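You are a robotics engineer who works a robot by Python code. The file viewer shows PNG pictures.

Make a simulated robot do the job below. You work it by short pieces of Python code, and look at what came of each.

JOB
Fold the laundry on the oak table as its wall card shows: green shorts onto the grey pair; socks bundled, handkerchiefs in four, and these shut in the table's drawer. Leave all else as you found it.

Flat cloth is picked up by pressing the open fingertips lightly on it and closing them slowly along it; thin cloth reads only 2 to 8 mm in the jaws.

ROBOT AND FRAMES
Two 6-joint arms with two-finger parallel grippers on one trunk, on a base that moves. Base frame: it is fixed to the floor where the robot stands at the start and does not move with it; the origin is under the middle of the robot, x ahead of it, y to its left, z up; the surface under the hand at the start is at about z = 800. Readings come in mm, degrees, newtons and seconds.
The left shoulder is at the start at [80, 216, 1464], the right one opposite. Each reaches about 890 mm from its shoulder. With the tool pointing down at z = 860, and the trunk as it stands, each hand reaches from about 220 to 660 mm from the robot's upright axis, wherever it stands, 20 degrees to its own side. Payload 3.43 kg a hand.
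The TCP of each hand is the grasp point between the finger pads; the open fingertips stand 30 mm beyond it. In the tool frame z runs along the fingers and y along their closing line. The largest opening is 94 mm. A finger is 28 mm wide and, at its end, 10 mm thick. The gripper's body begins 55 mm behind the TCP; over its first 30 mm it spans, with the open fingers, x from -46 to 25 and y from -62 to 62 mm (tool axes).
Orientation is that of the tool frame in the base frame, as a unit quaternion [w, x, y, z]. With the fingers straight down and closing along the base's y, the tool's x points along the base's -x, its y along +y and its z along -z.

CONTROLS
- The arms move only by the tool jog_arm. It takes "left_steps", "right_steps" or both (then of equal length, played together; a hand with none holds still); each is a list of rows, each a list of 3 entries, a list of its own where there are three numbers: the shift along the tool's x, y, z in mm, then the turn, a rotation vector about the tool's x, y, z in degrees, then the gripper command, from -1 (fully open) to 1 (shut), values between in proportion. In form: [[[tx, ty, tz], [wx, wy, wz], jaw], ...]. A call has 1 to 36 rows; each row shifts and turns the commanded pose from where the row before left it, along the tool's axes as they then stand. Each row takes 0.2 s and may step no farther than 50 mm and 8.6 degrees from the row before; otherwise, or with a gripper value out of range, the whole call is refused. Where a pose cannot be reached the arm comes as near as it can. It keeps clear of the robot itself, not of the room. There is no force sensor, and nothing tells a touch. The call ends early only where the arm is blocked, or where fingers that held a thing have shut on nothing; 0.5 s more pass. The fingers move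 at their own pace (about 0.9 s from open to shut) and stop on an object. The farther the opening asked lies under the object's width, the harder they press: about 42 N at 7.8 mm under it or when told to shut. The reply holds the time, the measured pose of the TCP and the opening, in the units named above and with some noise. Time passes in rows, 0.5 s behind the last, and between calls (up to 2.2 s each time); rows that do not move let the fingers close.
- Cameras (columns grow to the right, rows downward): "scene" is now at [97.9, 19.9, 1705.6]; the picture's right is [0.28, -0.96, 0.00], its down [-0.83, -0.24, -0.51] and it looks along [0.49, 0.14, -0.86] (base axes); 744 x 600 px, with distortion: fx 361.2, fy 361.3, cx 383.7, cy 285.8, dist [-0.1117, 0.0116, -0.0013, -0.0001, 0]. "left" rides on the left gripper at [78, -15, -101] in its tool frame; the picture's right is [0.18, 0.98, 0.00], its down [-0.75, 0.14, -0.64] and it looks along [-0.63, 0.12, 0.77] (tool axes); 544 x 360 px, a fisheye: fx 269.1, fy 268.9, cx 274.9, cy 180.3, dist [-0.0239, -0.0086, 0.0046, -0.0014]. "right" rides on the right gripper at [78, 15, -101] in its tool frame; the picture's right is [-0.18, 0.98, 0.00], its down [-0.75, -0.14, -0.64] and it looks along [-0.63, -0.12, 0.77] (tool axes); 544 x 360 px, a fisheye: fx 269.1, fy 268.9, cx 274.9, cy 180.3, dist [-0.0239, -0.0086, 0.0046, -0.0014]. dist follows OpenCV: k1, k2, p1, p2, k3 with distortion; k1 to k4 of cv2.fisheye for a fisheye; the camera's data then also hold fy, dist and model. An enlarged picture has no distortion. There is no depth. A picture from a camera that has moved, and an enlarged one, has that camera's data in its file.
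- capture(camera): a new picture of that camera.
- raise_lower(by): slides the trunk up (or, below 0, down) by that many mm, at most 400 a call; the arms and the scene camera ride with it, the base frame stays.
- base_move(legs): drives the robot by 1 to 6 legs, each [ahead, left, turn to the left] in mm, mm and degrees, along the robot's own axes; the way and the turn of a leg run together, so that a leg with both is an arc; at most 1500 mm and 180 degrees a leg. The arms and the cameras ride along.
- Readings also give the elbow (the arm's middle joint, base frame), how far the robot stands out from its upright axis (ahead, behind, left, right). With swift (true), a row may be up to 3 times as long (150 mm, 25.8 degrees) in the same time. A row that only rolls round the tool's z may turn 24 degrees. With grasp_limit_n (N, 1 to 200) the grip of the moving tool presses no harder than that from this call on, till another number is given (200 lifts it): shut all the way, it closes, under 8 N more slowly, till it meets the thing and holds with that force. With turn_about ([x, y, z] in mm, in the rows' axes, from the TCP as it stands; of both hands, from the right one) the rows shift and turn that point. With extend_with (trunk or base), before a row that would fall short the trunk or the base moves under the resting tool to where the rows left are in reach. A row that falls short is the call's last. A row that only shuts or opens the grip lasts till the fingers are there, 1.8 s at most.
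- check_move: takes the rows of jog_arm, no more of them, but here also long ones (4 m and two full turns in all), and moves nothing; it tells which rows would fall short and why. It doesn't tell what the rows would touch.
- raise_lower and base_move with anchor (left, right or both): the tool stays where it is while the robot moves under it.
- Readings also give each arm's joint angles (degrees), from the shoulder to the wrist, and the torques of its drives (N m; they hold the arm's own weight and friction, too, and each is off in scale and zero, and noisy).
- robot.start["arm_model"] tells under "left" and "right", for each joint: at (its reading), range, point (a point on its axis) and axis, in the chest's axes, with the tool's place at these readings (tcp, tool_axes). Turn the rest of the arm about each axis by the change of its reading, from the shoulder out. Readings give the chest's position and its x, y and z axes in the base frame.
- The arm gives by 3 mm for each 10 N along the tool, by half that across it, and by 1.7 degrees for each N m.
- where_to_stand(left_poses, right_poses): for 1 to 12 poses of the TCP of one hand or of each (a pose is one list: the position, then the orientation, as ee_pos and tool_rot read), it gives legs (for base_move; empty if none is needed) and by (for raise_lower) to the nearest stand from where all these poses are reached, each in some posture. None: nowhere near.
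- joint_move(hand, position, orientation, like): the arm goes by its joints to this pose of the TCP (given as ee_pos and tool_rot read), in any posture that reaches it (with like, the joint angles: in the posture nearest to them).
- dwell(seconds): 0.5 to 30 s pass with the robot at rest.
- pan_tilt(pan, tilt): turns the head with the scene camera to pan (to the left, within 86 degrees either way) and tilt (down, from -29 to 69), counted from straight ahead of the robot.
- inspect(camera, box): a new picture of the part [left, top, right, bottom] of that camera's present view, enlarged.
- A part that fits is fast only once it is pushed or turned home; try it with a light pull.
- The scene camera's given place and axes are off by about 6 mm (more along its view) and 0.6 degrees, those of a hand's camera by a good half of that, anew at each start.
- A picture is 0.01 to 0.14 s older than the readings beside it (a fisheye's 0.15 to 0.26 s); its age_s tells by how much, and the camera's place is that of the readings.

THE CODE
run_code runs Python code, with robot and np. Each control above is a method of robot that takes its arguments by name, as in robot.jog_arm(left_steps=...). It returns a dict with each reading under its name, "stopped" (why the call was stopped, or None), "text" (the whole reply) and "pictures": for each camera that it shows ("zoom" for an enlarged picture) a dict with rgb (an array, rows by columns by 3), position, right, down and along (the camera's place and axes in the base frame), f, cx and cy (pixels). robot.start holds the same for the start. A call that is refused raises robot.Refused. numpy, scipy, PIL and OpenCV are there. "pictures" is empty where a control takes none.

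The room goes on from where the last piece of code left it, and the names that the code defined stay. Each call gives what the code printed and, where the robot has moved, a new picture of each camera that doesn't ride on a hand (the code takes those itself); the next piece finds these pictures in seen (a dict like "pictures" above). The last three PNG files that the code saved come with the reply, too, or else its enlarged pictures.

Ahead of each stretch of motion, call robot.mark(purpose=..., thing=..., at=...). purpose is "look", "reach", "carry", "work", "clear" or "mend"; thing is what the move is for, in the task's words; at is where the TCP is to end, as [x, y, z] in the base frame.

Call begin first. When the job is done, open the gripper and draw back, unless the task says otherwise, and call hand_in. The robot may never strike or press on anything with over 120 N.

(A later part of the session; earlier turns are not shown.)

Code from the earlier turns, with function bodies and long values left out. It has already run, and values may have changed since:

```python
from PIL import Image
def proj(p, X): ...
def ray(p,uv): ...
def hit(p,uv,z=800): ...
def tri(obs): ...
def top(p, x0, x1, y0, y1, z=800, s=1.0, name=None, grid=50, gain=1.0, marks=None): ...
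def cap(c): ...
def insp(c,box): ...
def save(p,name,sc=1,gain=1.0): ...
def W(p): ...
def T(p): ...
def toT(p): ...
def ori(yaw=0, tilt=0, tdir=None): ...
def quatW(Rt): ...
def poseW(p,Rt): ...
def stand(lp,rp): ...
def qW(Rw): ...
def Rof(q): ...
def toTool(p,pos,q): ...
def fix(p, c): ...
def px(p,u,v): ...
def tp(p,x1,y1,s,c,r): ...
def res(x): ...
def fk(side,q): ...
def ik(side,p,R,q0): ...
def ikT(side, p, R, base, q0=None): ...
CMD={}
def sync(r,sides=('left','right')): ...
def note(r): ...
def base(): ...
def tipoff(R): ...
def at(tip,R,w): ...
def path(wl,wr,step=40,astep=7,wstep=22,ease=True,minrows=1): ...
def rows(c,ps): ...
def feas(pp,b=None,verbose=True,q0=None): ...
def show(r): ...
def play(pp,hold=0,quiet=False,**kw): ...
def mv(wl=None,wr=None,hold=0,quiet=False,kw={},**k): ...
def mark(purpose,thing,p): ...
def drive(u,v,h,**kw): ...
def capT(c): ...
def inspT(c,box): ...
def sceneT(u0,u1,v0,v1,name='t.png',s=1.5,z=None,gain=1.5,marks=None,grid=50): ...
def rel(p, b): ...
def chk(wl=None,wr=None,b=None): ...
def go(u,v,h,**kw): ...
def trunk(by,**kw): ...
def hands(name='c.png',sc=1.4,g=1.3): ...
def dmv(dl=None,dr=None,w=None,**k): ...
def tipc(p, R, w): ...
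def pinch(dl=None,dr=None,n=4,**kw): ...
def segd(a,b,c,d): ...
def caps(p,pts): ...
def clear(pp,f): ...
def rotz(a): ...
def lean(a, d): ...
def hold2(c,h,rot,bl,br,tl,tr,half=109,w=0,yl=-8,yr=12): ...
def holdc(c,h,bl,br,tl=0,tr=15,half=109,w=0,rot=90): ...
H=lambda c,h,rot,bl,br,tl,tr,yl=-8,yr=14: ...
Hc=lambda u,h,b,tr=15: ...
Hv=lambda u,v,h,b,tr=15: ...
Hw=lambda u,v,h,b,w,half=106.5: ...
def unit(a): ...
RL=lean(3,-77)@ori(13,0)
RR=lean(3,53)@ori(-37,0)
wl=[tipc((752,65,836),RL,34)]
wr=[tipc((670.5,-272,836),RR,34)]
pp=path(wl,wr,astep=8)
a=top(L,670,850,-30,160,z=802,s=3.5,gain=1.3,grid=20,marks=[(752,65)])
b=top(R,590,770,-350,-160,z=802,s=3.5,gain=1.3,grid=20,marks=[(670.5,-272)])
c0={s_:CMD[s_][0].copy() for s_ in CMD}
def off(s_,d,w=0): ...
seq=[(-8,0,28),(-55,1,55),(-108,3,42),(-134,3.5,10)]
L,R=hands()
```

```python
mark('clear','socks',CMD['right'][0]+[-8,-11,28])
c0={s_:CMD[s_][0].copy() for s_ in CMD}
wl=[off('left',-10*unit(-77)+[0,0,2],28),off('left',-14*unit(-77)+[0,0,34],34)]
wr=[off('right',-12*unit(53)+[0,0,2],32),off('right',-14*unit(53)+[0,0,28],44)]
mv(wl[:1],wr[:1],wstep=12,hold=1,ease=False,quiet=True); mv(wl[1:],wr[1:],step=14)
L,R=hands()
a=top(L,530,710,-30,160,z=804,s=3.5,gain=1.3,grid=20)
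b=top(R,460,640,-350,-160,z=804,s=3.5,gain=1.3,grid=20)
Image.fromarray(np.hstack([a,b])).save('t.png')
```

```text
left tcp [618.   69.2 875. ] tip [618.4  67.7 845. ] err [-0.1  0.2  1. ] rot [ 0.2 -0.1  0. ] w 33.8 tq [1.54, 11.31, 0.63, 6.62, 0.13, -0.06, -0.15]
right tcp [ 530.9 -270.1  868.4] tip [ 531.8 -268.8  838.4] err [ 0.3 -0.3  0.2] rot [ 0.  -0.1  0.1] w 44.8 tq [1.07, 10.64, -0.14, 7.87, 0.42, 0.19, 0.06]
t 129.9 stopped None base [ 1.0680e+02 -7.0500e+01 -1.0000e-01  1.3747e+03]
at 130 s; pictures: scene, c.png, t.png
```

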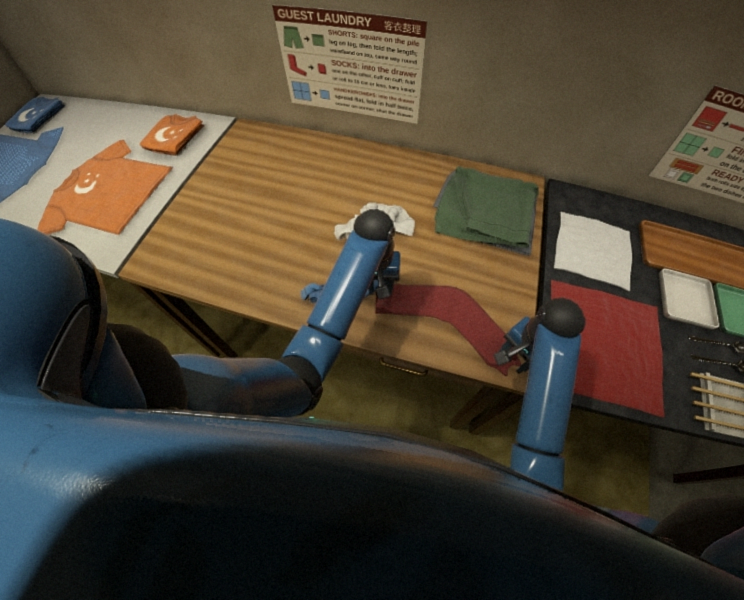

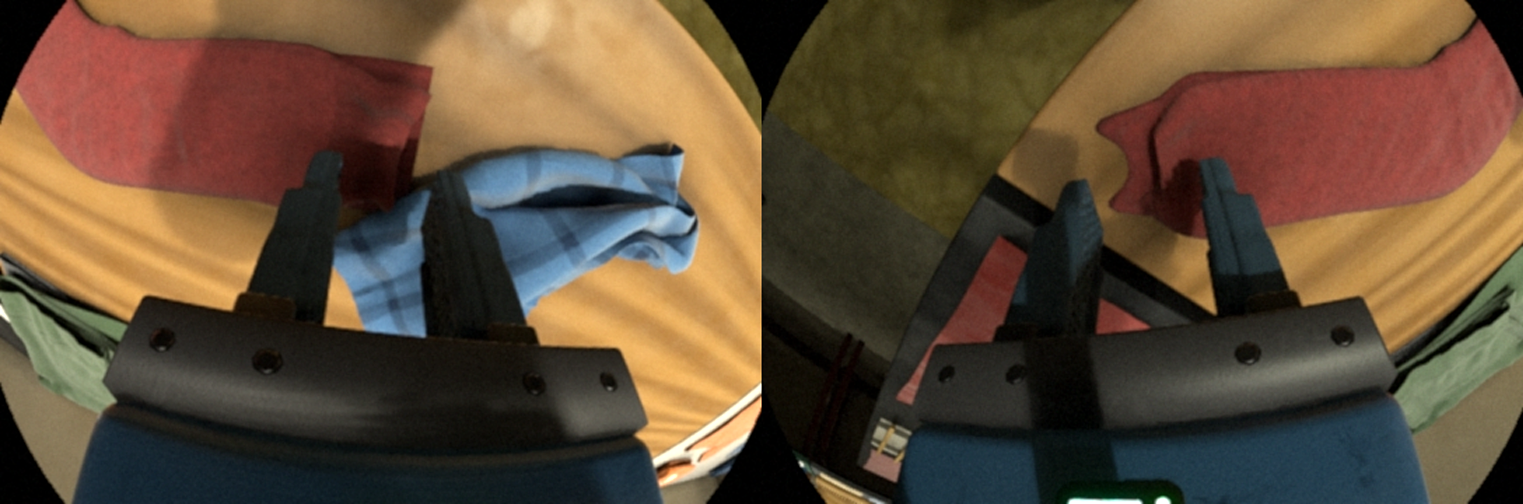

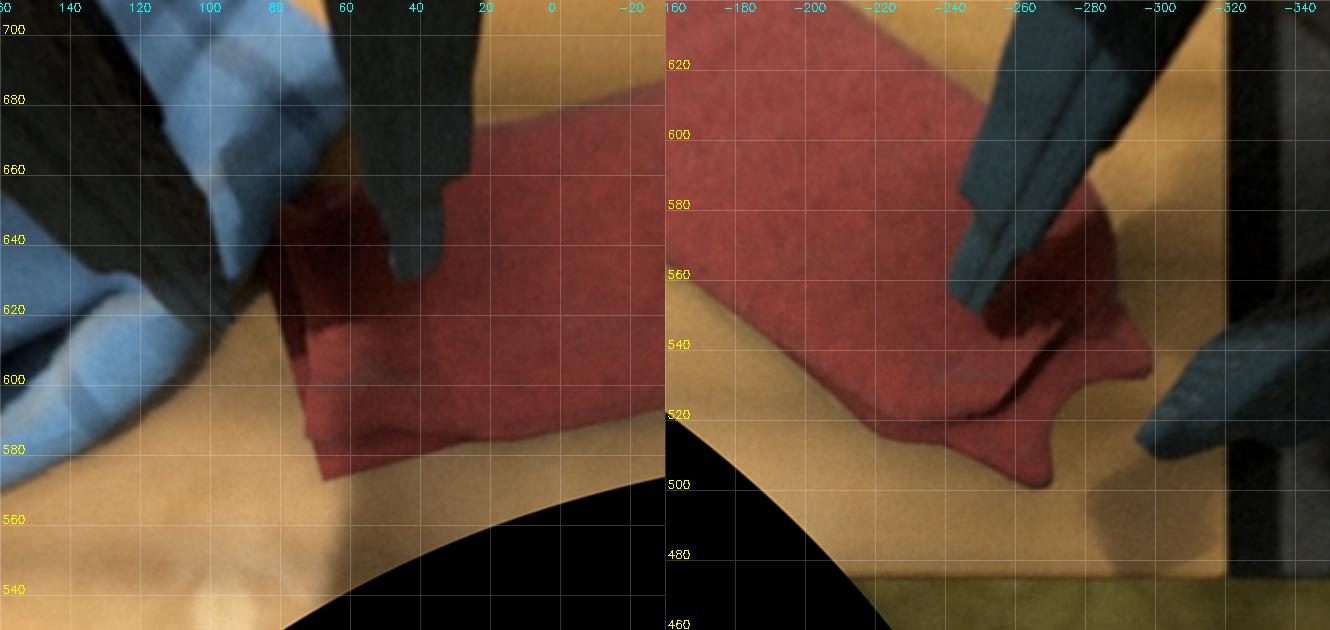

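```python
RR=lean(3,53)@ori(-37,0)
mark('reach','socks, toes',[546,-252,831])
wl=[tipc((610,140,890),ori(8,4),40),tipc((590,215,930),ori(0,6),40)]
wr=[tipc((545,-254,822),RR,46),tipc((546,-252.5,801.6),RR,46)]
mv(wl,wr,step=[26,26],minrows=7)
mark('work','socks, fold the toes in',CMD['right'][0]+20*unit(53))
pinch(None,20*unit(53),n=5)
L,R=hands()
```

```text
left 8 err 5.3 bad [6, 7] qmin [  -8.    9.   94.   -1. -115.  -10.] qmax [  11.   13.  113.    2. -105.   21.] dq 5.3 elbz 1023 camz 981
right 8 err 0.0 bad [] qmin [  -4.   -2.  101.    2. -105.   40.] qmax [ -2.  -0. 109.   2. -99.  41.] dq 1.6 elbz 1012 camz 932
Traceback (most recent call last):
  File "code63", line 6, in <module>
    mv(wl,wr,step=[26,26],minrows=7)
    ~~^^^^^^^^^^^^^^^^^^^^^^^^^^^^^^
  File "code11", line 84, in mv
    if f[s_][1].max()>2.5: feas(pp); raise RuntimeError('out of reach')
                                     ^^^^^^^^^^^^^^^^^^^^^^^^^^^^^^^^^^
RuntimeError: out of reach
at 130 s; pictures: none, as the robot has not moved
```

```python
wl=[tipc((615,140,890),ori(8,9),40),tipc((600,215,925),ori(0,16),40)]
mv(wl,wr,step=[26,26],minrows=7)
mark('work','socks, fold the toes in',CMD['right'][0]+20*unit(53))
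pinch(None,20*unit(53),n=5)
L,R=hands()
```

```text
left tcp [591.2 215.3 954.9] tip [586.  215.3 922.2] err [-0.5  0.3  1.1] rot [ 0.1  0.  -0.1] w 38.6 tq [1.2, 8.92, 0.58, 6.15, 0.04, 0.23, -0.12]
right tcp [ 545.1 -254.5  833.5] tip [ 546.  -253.2  803.5] err [ 0.  -0.7  1.9] rot [-0.1 -0.1  0.1] w 44.8 tq [1.18, 9.01, 0.53, 6.41, 0.34, 0.28, 0.08]
t 132.1 stopped None base [ 1.0650e+02 -7.0300e+01 -1.0000e-01  1.3748e+03]
left tcp [590.8 215.3 954.9] tip [585.6 215.3 922.2] err [-1.   0.3  1.1] rot [ 0.1  0.  -0.1] w 38.6 tq [1.42, 8.47, 0.66, 6.8, 0.13, 0.23, -0.14]
right tcp [ 557.6 -237.7  833.6] tip [ 558.6 -236.5  803.6] err [0.6 0.1 2. ] rot [ 0.2 -0.3 -0.1] w 6.2 tq [1.47, 9.2, 0.54, 5.96, 0.27, 0.17, 0.05]
t 133.8 stopped None base [ 1.0620e+02 -7.0200e+01 -1.0000e-01  1.3747e+03]
at 134 s; pictures: scene, c.png
```

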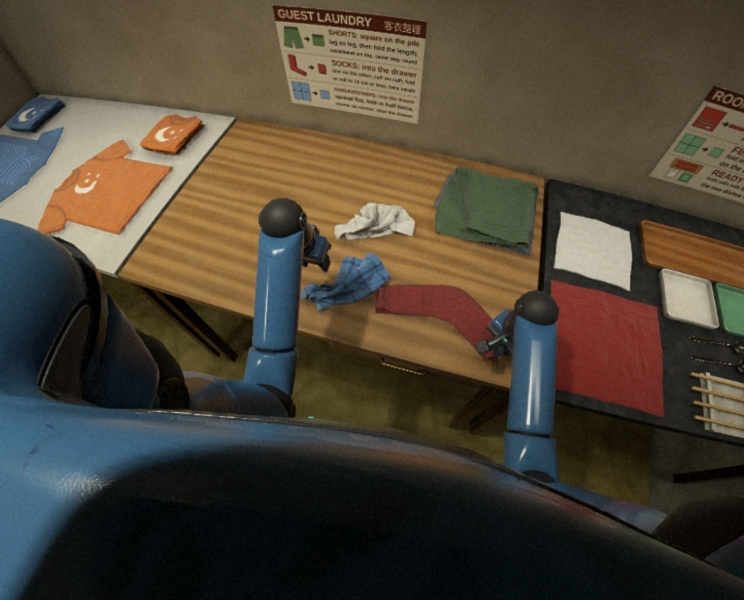

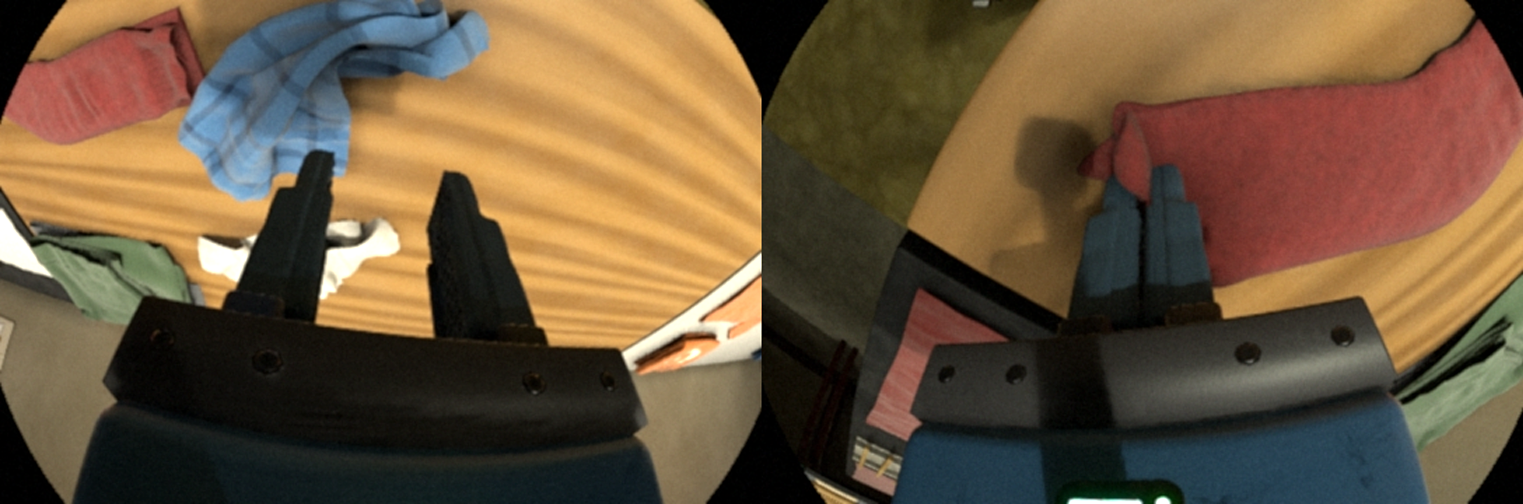

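```python
wr=[tipc((578,-210,845),lean(2,53)@ori(-34,0),0),tipc((612,-160,885),lean(6,0)@lean(6,250)@ori(-22,0),0),tipc((628,-100,860),lean(5,0)@lean(18,262)@ori(-10,0),0),tipc((632,-52,817),lean(28,264)@ori(-6,0),0)]
pp=path(None,wr,step=22); feas(pp); print(chk(None,wr))
mark('work','socks, fold the toes in',wr[-1][0])
play(pp)
L,R=hands()
Z=sceneT(440,800,-300,200,s=2.2,z=806,gain=1.6)
```

```text
right 14 err 0.0 bad [] qmin [ -37.    3.   35.  -20. -110.   37.] qmax [ -7.  42. 101.   2. -96.  45.] dq 13.9 elbz 1015 camz 933
every row is in reach
left tcp [591.  214.9 954.8] tip [585.8 214.9 922.1] err [-0.7 -0.1  1. ] rot [ 0.1  0.1 -0.1] w 38.6 tq [1.73, 8.42, 0.6, 6.75, 0.13, 0.21, -0.15]
right tcp [633.4 -38.7 843.7] tip [631.9 -52.7 817.2] err [-0.1 -0.7  0.2] rot [-0.  -0.3 -0.2] w 5.9 tq [1.36, 21.95, 0.25, 6.9, 0.18, -0.24, -0.03]
t 137.2 stopped None base [ 1.0660e+02 -7.0600e+01 -1.0000e-01  1.3747e+03]
at 137 s; pictures: scene, c.png, t.png
```

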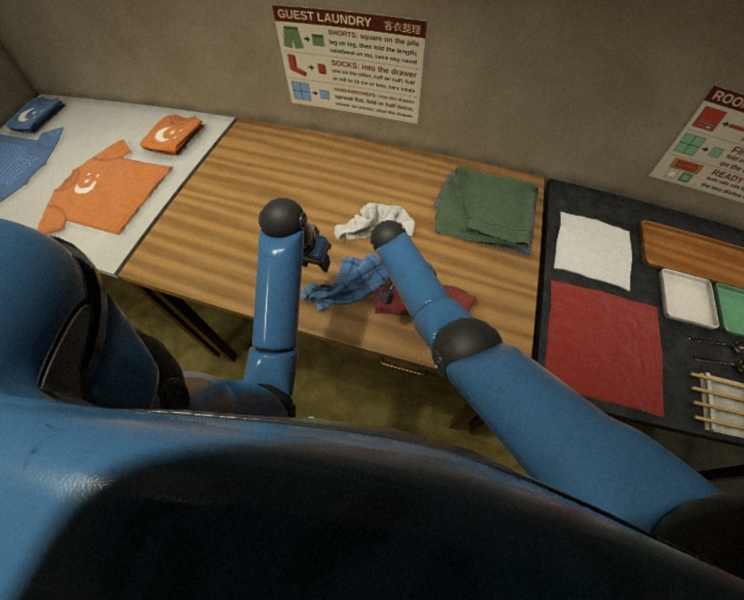

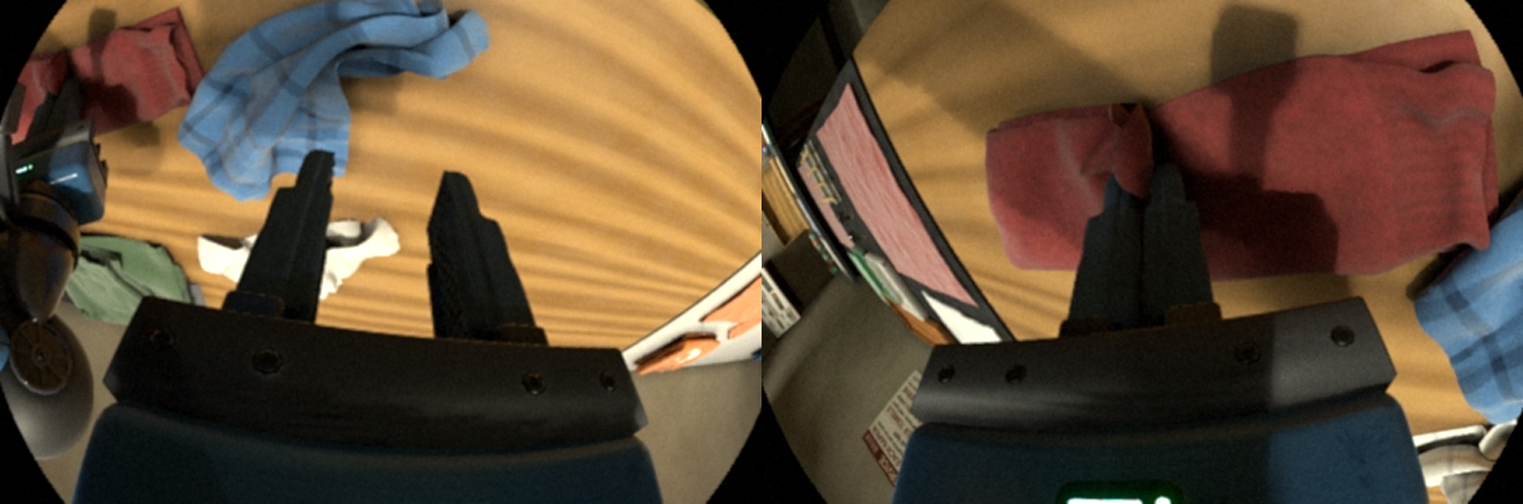

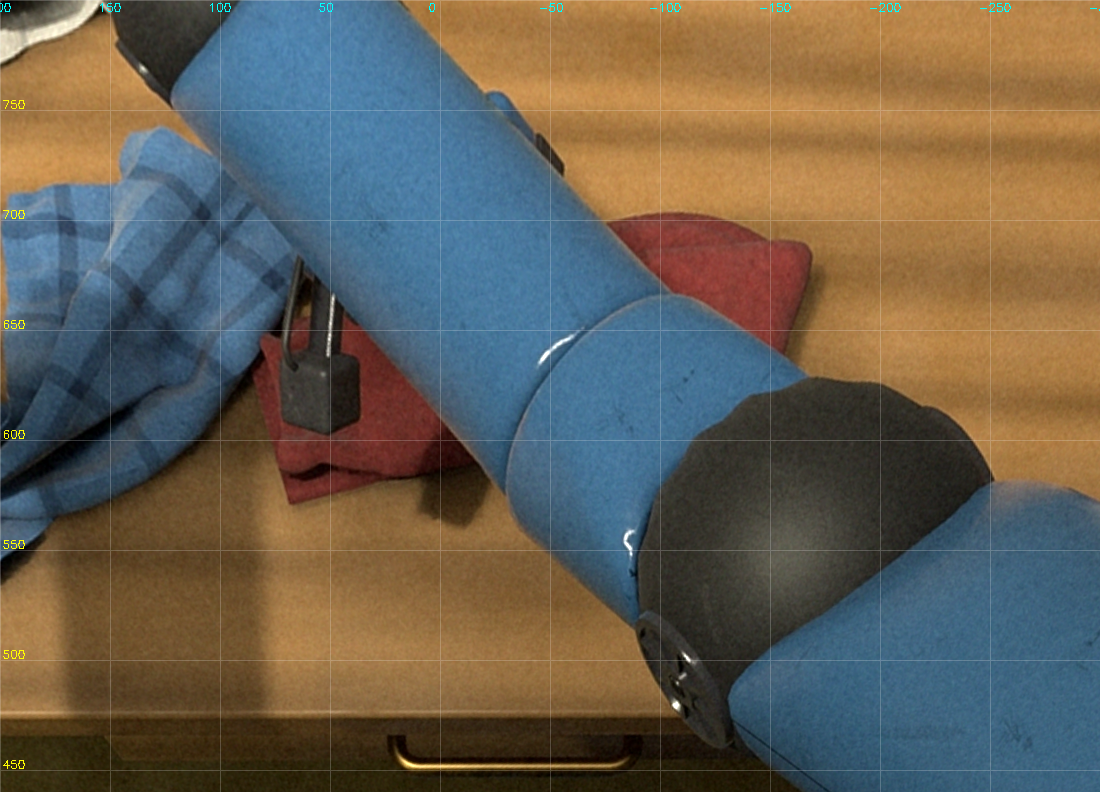

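```python
top(R,530,740,-220,130,z=808,s=3.5,gain=1.6,grid=20,name='t.png');
```

```text
at 137 s; pictures: t.png
```

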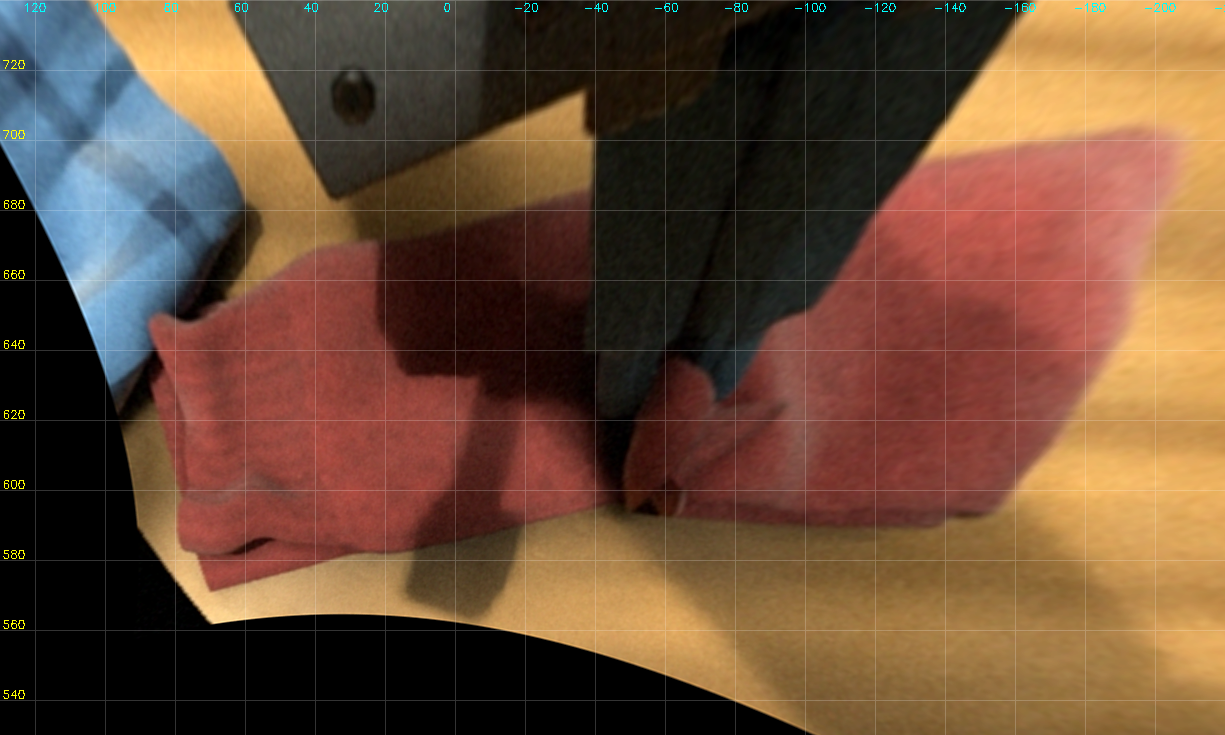

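```python
wr=[tipc((630,-22,815),lean(22,266)@ori(-4,0),0)]
mv(None,wr,step=14,quiet=True)
mark('reach','socks, heel fold',[640,-135,875])
wr=[tipc((630,-16,818),lean(20,266)@ori(-4,0),22)]
mv(None,wr,hold=1,quiet=True)
RR=lean(4,73)@ori(-17,0)
wr=[tipc((630,-2,826),lean(16,266)@ori(-4,0),24),tipc((632,-25,865),lean(8,266)@ori(-6,2),36),tipc((640,-135,852),RR,60)]
feas(path(None,wr,step=[14,24,34]))
mv(None,wr,step=[14,24,34])
L,R=hands()
top(R,530,740,-220,130,z=808,s=3.5,gain=1.6,grid=20,name='d.png');
Z=sceneT(520,760,-220,130,s=3.5,z=808,gain=1.8,grid=20)
```

```text
right 8 err 0.0 bad [] qmin [ -38.   19.   43.  -13. -104.   35.] qmax [-17.  40.  85.   3. -95.  42.] dq 12.6 elbz 1044 camz 945
left tcp [591.3 215.2 954.7] tip [586.1 215.2 922. ] err [-0.5  0.2  0.9] rot [ 0.1  0.1 -0.1] w 38.6 tq [1.75, 8.38, 0.83, 6.71, 0.08, 0.23, -0.17]
right tcp [ 639.4 -137.5  882.3] tip [ 640.  -135.5  852.4] err [-0.  -0.5  0.4] rot [ 0.1 -0.1  0.2] w 60.5 tq [0.72, 17.33, -0.1, 7.48, 0.4, 0.08, 0.11]
t 141.4 stopped None base [ 1.0680e+02 -7.0500e+01 -1.0000e-01  1.3747e+03]
at 141 s; pictures: scene, c.png, d.png, t.png
```

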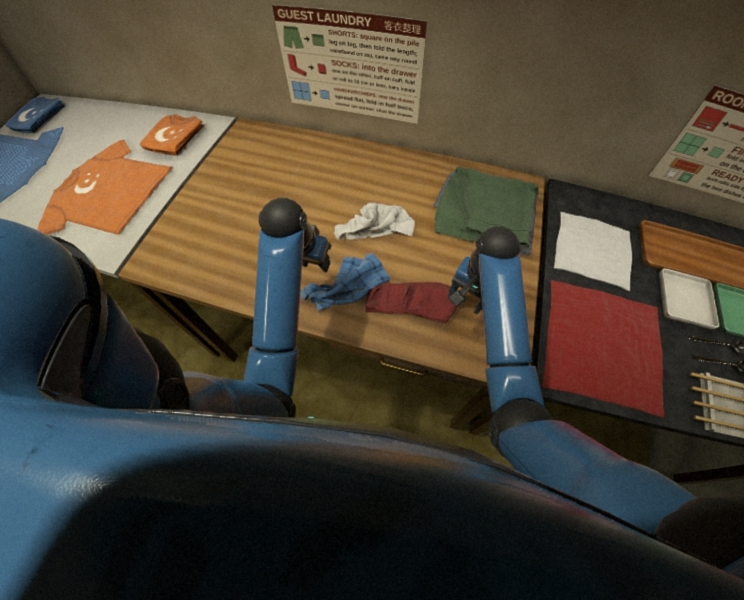

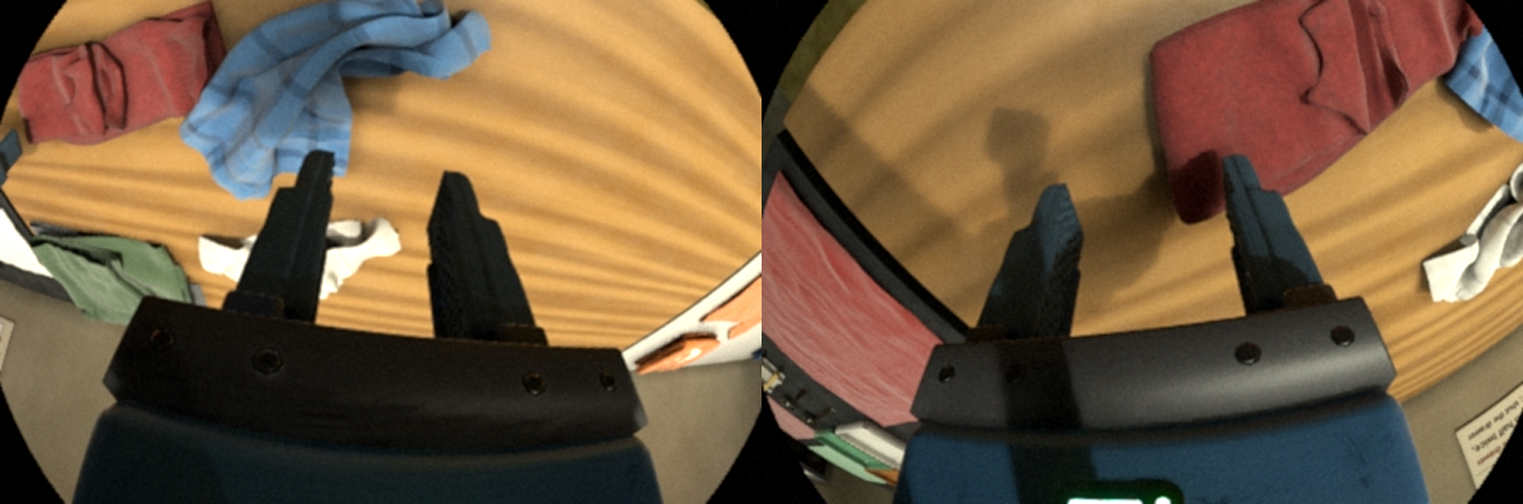

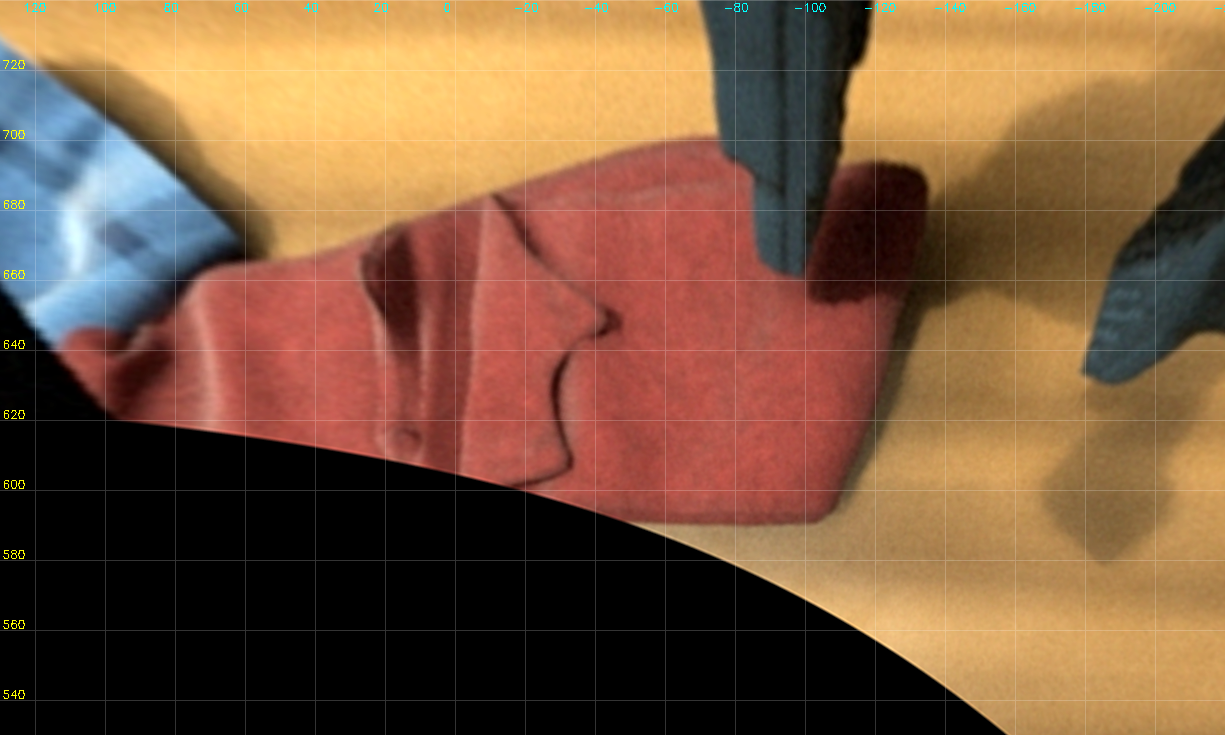

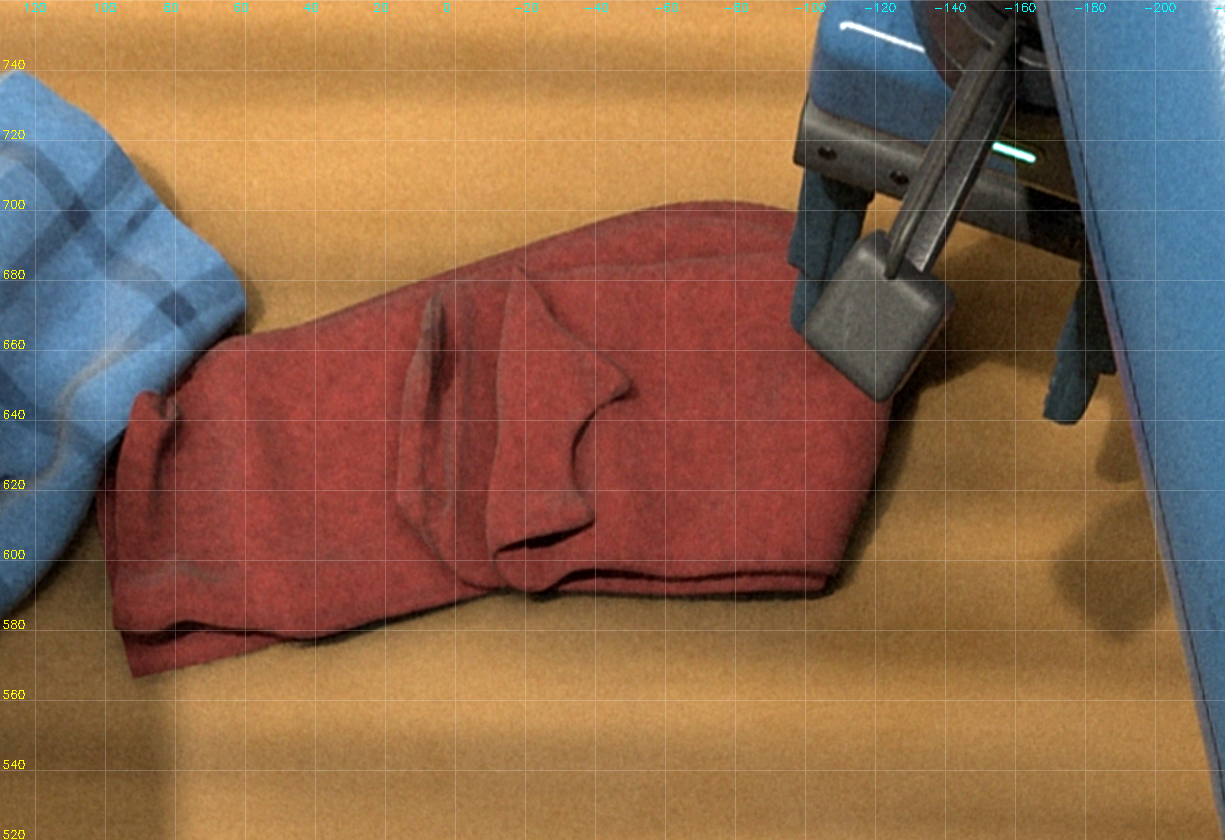

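```python
RR=lean(9,73)@ori(-17,0)
mark('reach','socks, heel fold',[644,-108,833])
mv(None,[tipc((644,-107,828),RR,46),tipc((645,-105,803.2),RR,46)],step=[18,10])
mark('work','socks, fold onto the cuffs',CMD['right'][0]+16*unit(73))
pinch(None,16*unit(73),n=5)
L,R=hands()
```

```text
left tcp [590.8 215.  955. ] tip [585.6 215.  922.3] err [-0.9 -0.   1.2] rot [ 0.1  0.  -0.1] w 38.6 tq [1.67, 8.01, 0.78, 6.93, 0.16, 0.25, -0.15]
right tcp [ 644.  -110.   834.7] tip [ 645.4 -105.5  805.1] err [ 0.4 -0.5  1.9] rot [-0.1  0.1  0.2] w 45.6 tq [1.56, 14.96, 0.43, 6.73, 0.48, 0.28, 0.03]
t 142.9 stopped None base [ 1.0620e+02 -7.0600e+01 -1.0000e-01  1.3748e+03]
left tcp [590.6 214.9 955.1] tip [585.4 214.9 922.4] err [-1.2 -0.1  1.3] rot [ 0.1  0.  -0.1] w 38.6 tq [1.95, 8.38, 0.59, 7.01, 0.15, 0.22, -0.14]
right tcp [649.1 -95.4 836. ] tip [650.4 -90.9 806.4] err [ 0.8 -1.2  3.2] rot [ 0.1 -0.1  0.1] w 7.3 tq [0.18, 14.77, 0.12, 5.29, 0.6, 0.35, 0.11]
t 144.5 stopped None base [ 1.0580e+02 -7.0600e+01 -1.0000e-01  1.3747e+03]
at 146 s; pictures: scene, c.png
```

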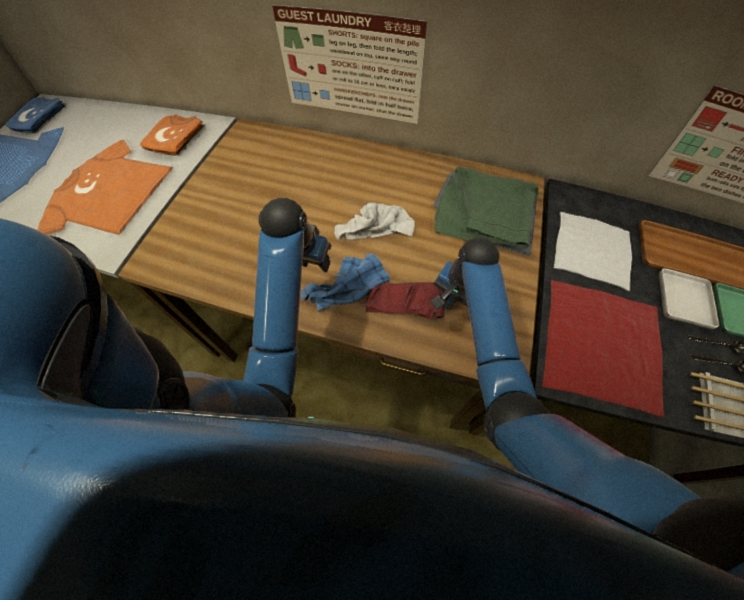

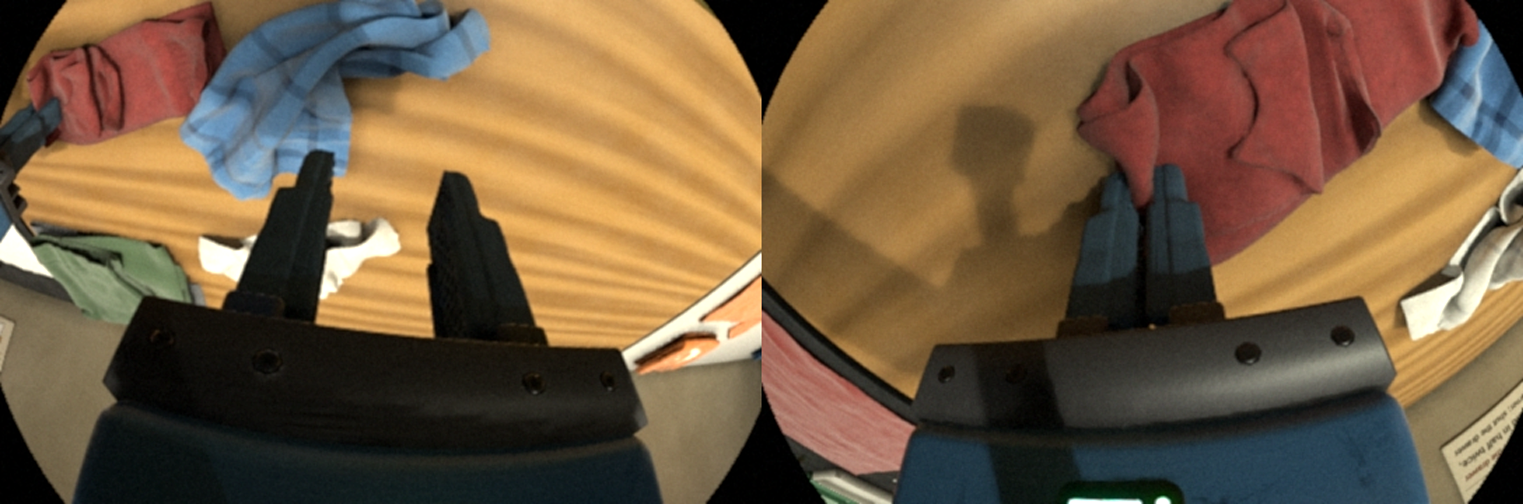

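```python
wr=[tipc((650,-148,812),RR,0),tipc((648,-130,850),lean(3,73)@ori(-13,0),0),tipc((640,-72,876),lean(10,270)@ori(-2,3),0)]
feas(path(None,wr,step=20))
mark('work','socks, fold onto the cuffs',wr[-1][0])
mv(None,wr,step=20)
L,R=hands()
top(R,530,740,-220,130,z=806,s=3.5,gain=1.6,grid=20,name='d.png');
save(insp('left',[0,0,220,150]),'t.png',1.6,1.6)
```

```text
right 10 err 0.0 bad [] qmin [ -30.   18.   75.  -11. -106.   29.] qmax [-13.  26.  82.   8. -90.  35.] dq 4.3 elbz 1041 camz 933
left tcp [591.4 215.1 954.7] tip [586.2 215.1 922. ] err [-0.4  0.1  0.9] rot [ 0.1  0.1 -0.1] w 38.6 tq [1.87, 8.04, 0.31, 6.74, 0.13, 0.22, -0.14]
right tcp [638.7 -67.5 905.3] tip [626.3 -72.4 875. ] err [ 0.2 -0.8 -0.2] rot [-0.  -0.1  0.1] w 7.3 tq [1.04, 18.47, 0.26, 7.86, 0.06, 0.03, -0.01]
t 148.2 stopped None base [ 1.0710e+02 -7.0300e+01 -1.0000e-01  1.3747e+03]
at 148 s; pictures: scene, c.png, d.png, t.png
```

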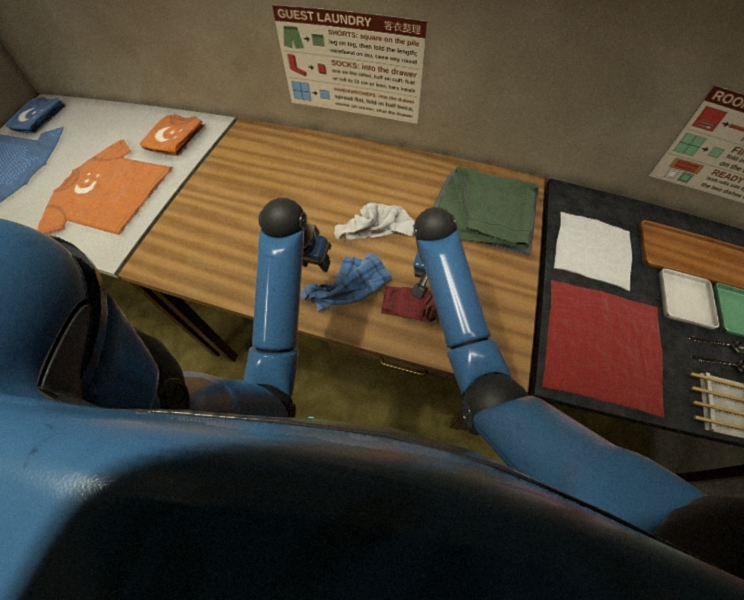

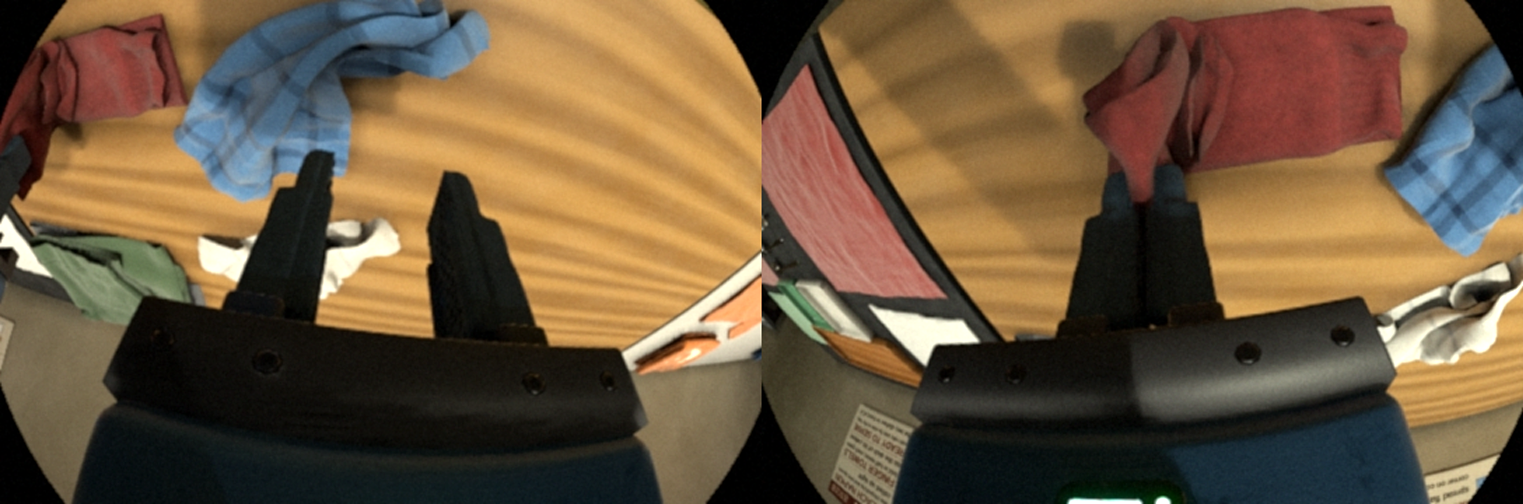

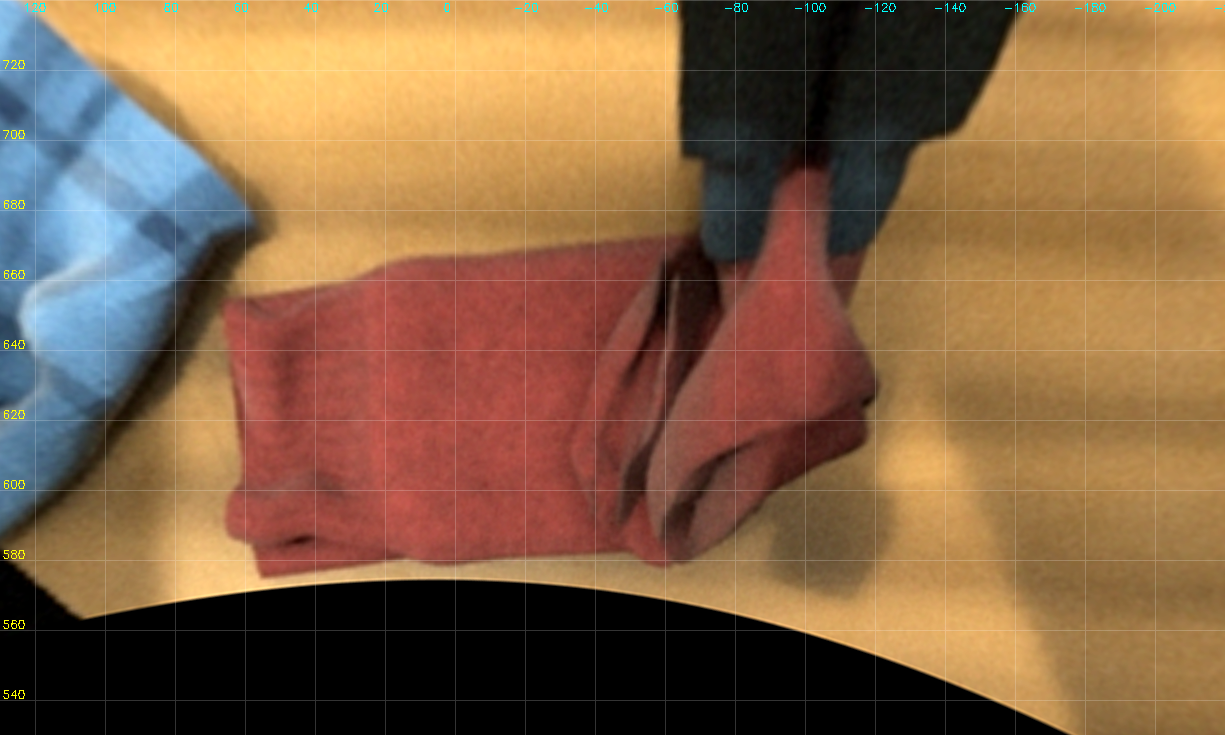

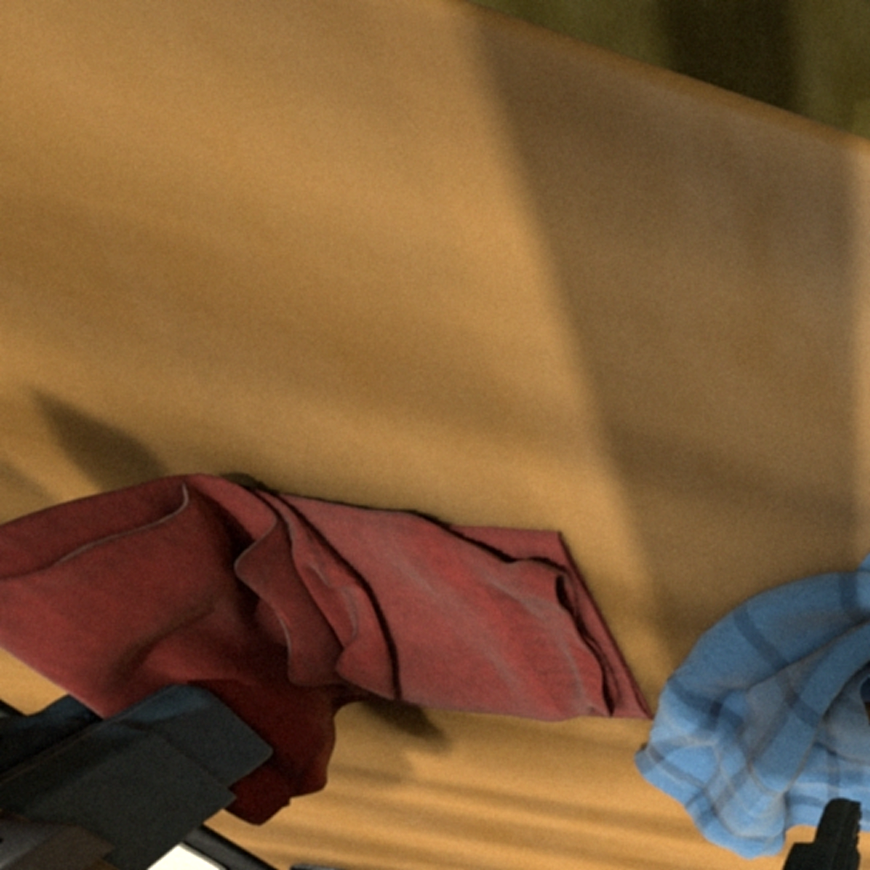

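```python
wr=[tipc((628,-22,862),lean(18,272)@ori(4,4),0),tipc((620,18,831),lean(20,274)@ori(6,5),0)]
feas(path(None,wr,step=16))
mark('work','socks, fold onto the cuffs',wr[-1][0])
mv(None,wr,step=16)
L,R=hands()
top(R,530,740,-220,130,z=810,s=3.5,gain=1.6,grid=20,name='d.png');
save(insp('left',[0,0,220,150]),'t.png',1.6,1.6)
```

```text
right 8 err 0.0 bad [] qmin [ -43.   27.   51.  -19. -106.   29.] qmax [-31.  36.  77. -12. -96.  36.] dq 4.8 elbz 1068 camz 948
left tcp [591.3 215.2 954.7] tip [586.1 215.2 922. ] err [-0.5  0.2  0.9] rot [ 0.1  0.1 -0.1] w 38.6 tq [1.56, 8.53, 0.74, 6.99, 0.18, 0.24, -0.18]
right tcp [616.6  27.8 859.2] tip [606.1  16.  830.1] err [-0.  -0.1  0.1] rot [0.1 0.1 0.2] w 7.3 tq [1.29, 20.78, 0.24, 7.51, 0.01, -0.11, -0.02]
t 150.6 stopped None base [ 1.0700e+02 -7.0400e+01 -1.0000e-01  1.3747e+03]
at 153 s; pictures: scene, c.png, d.png, t.png
```

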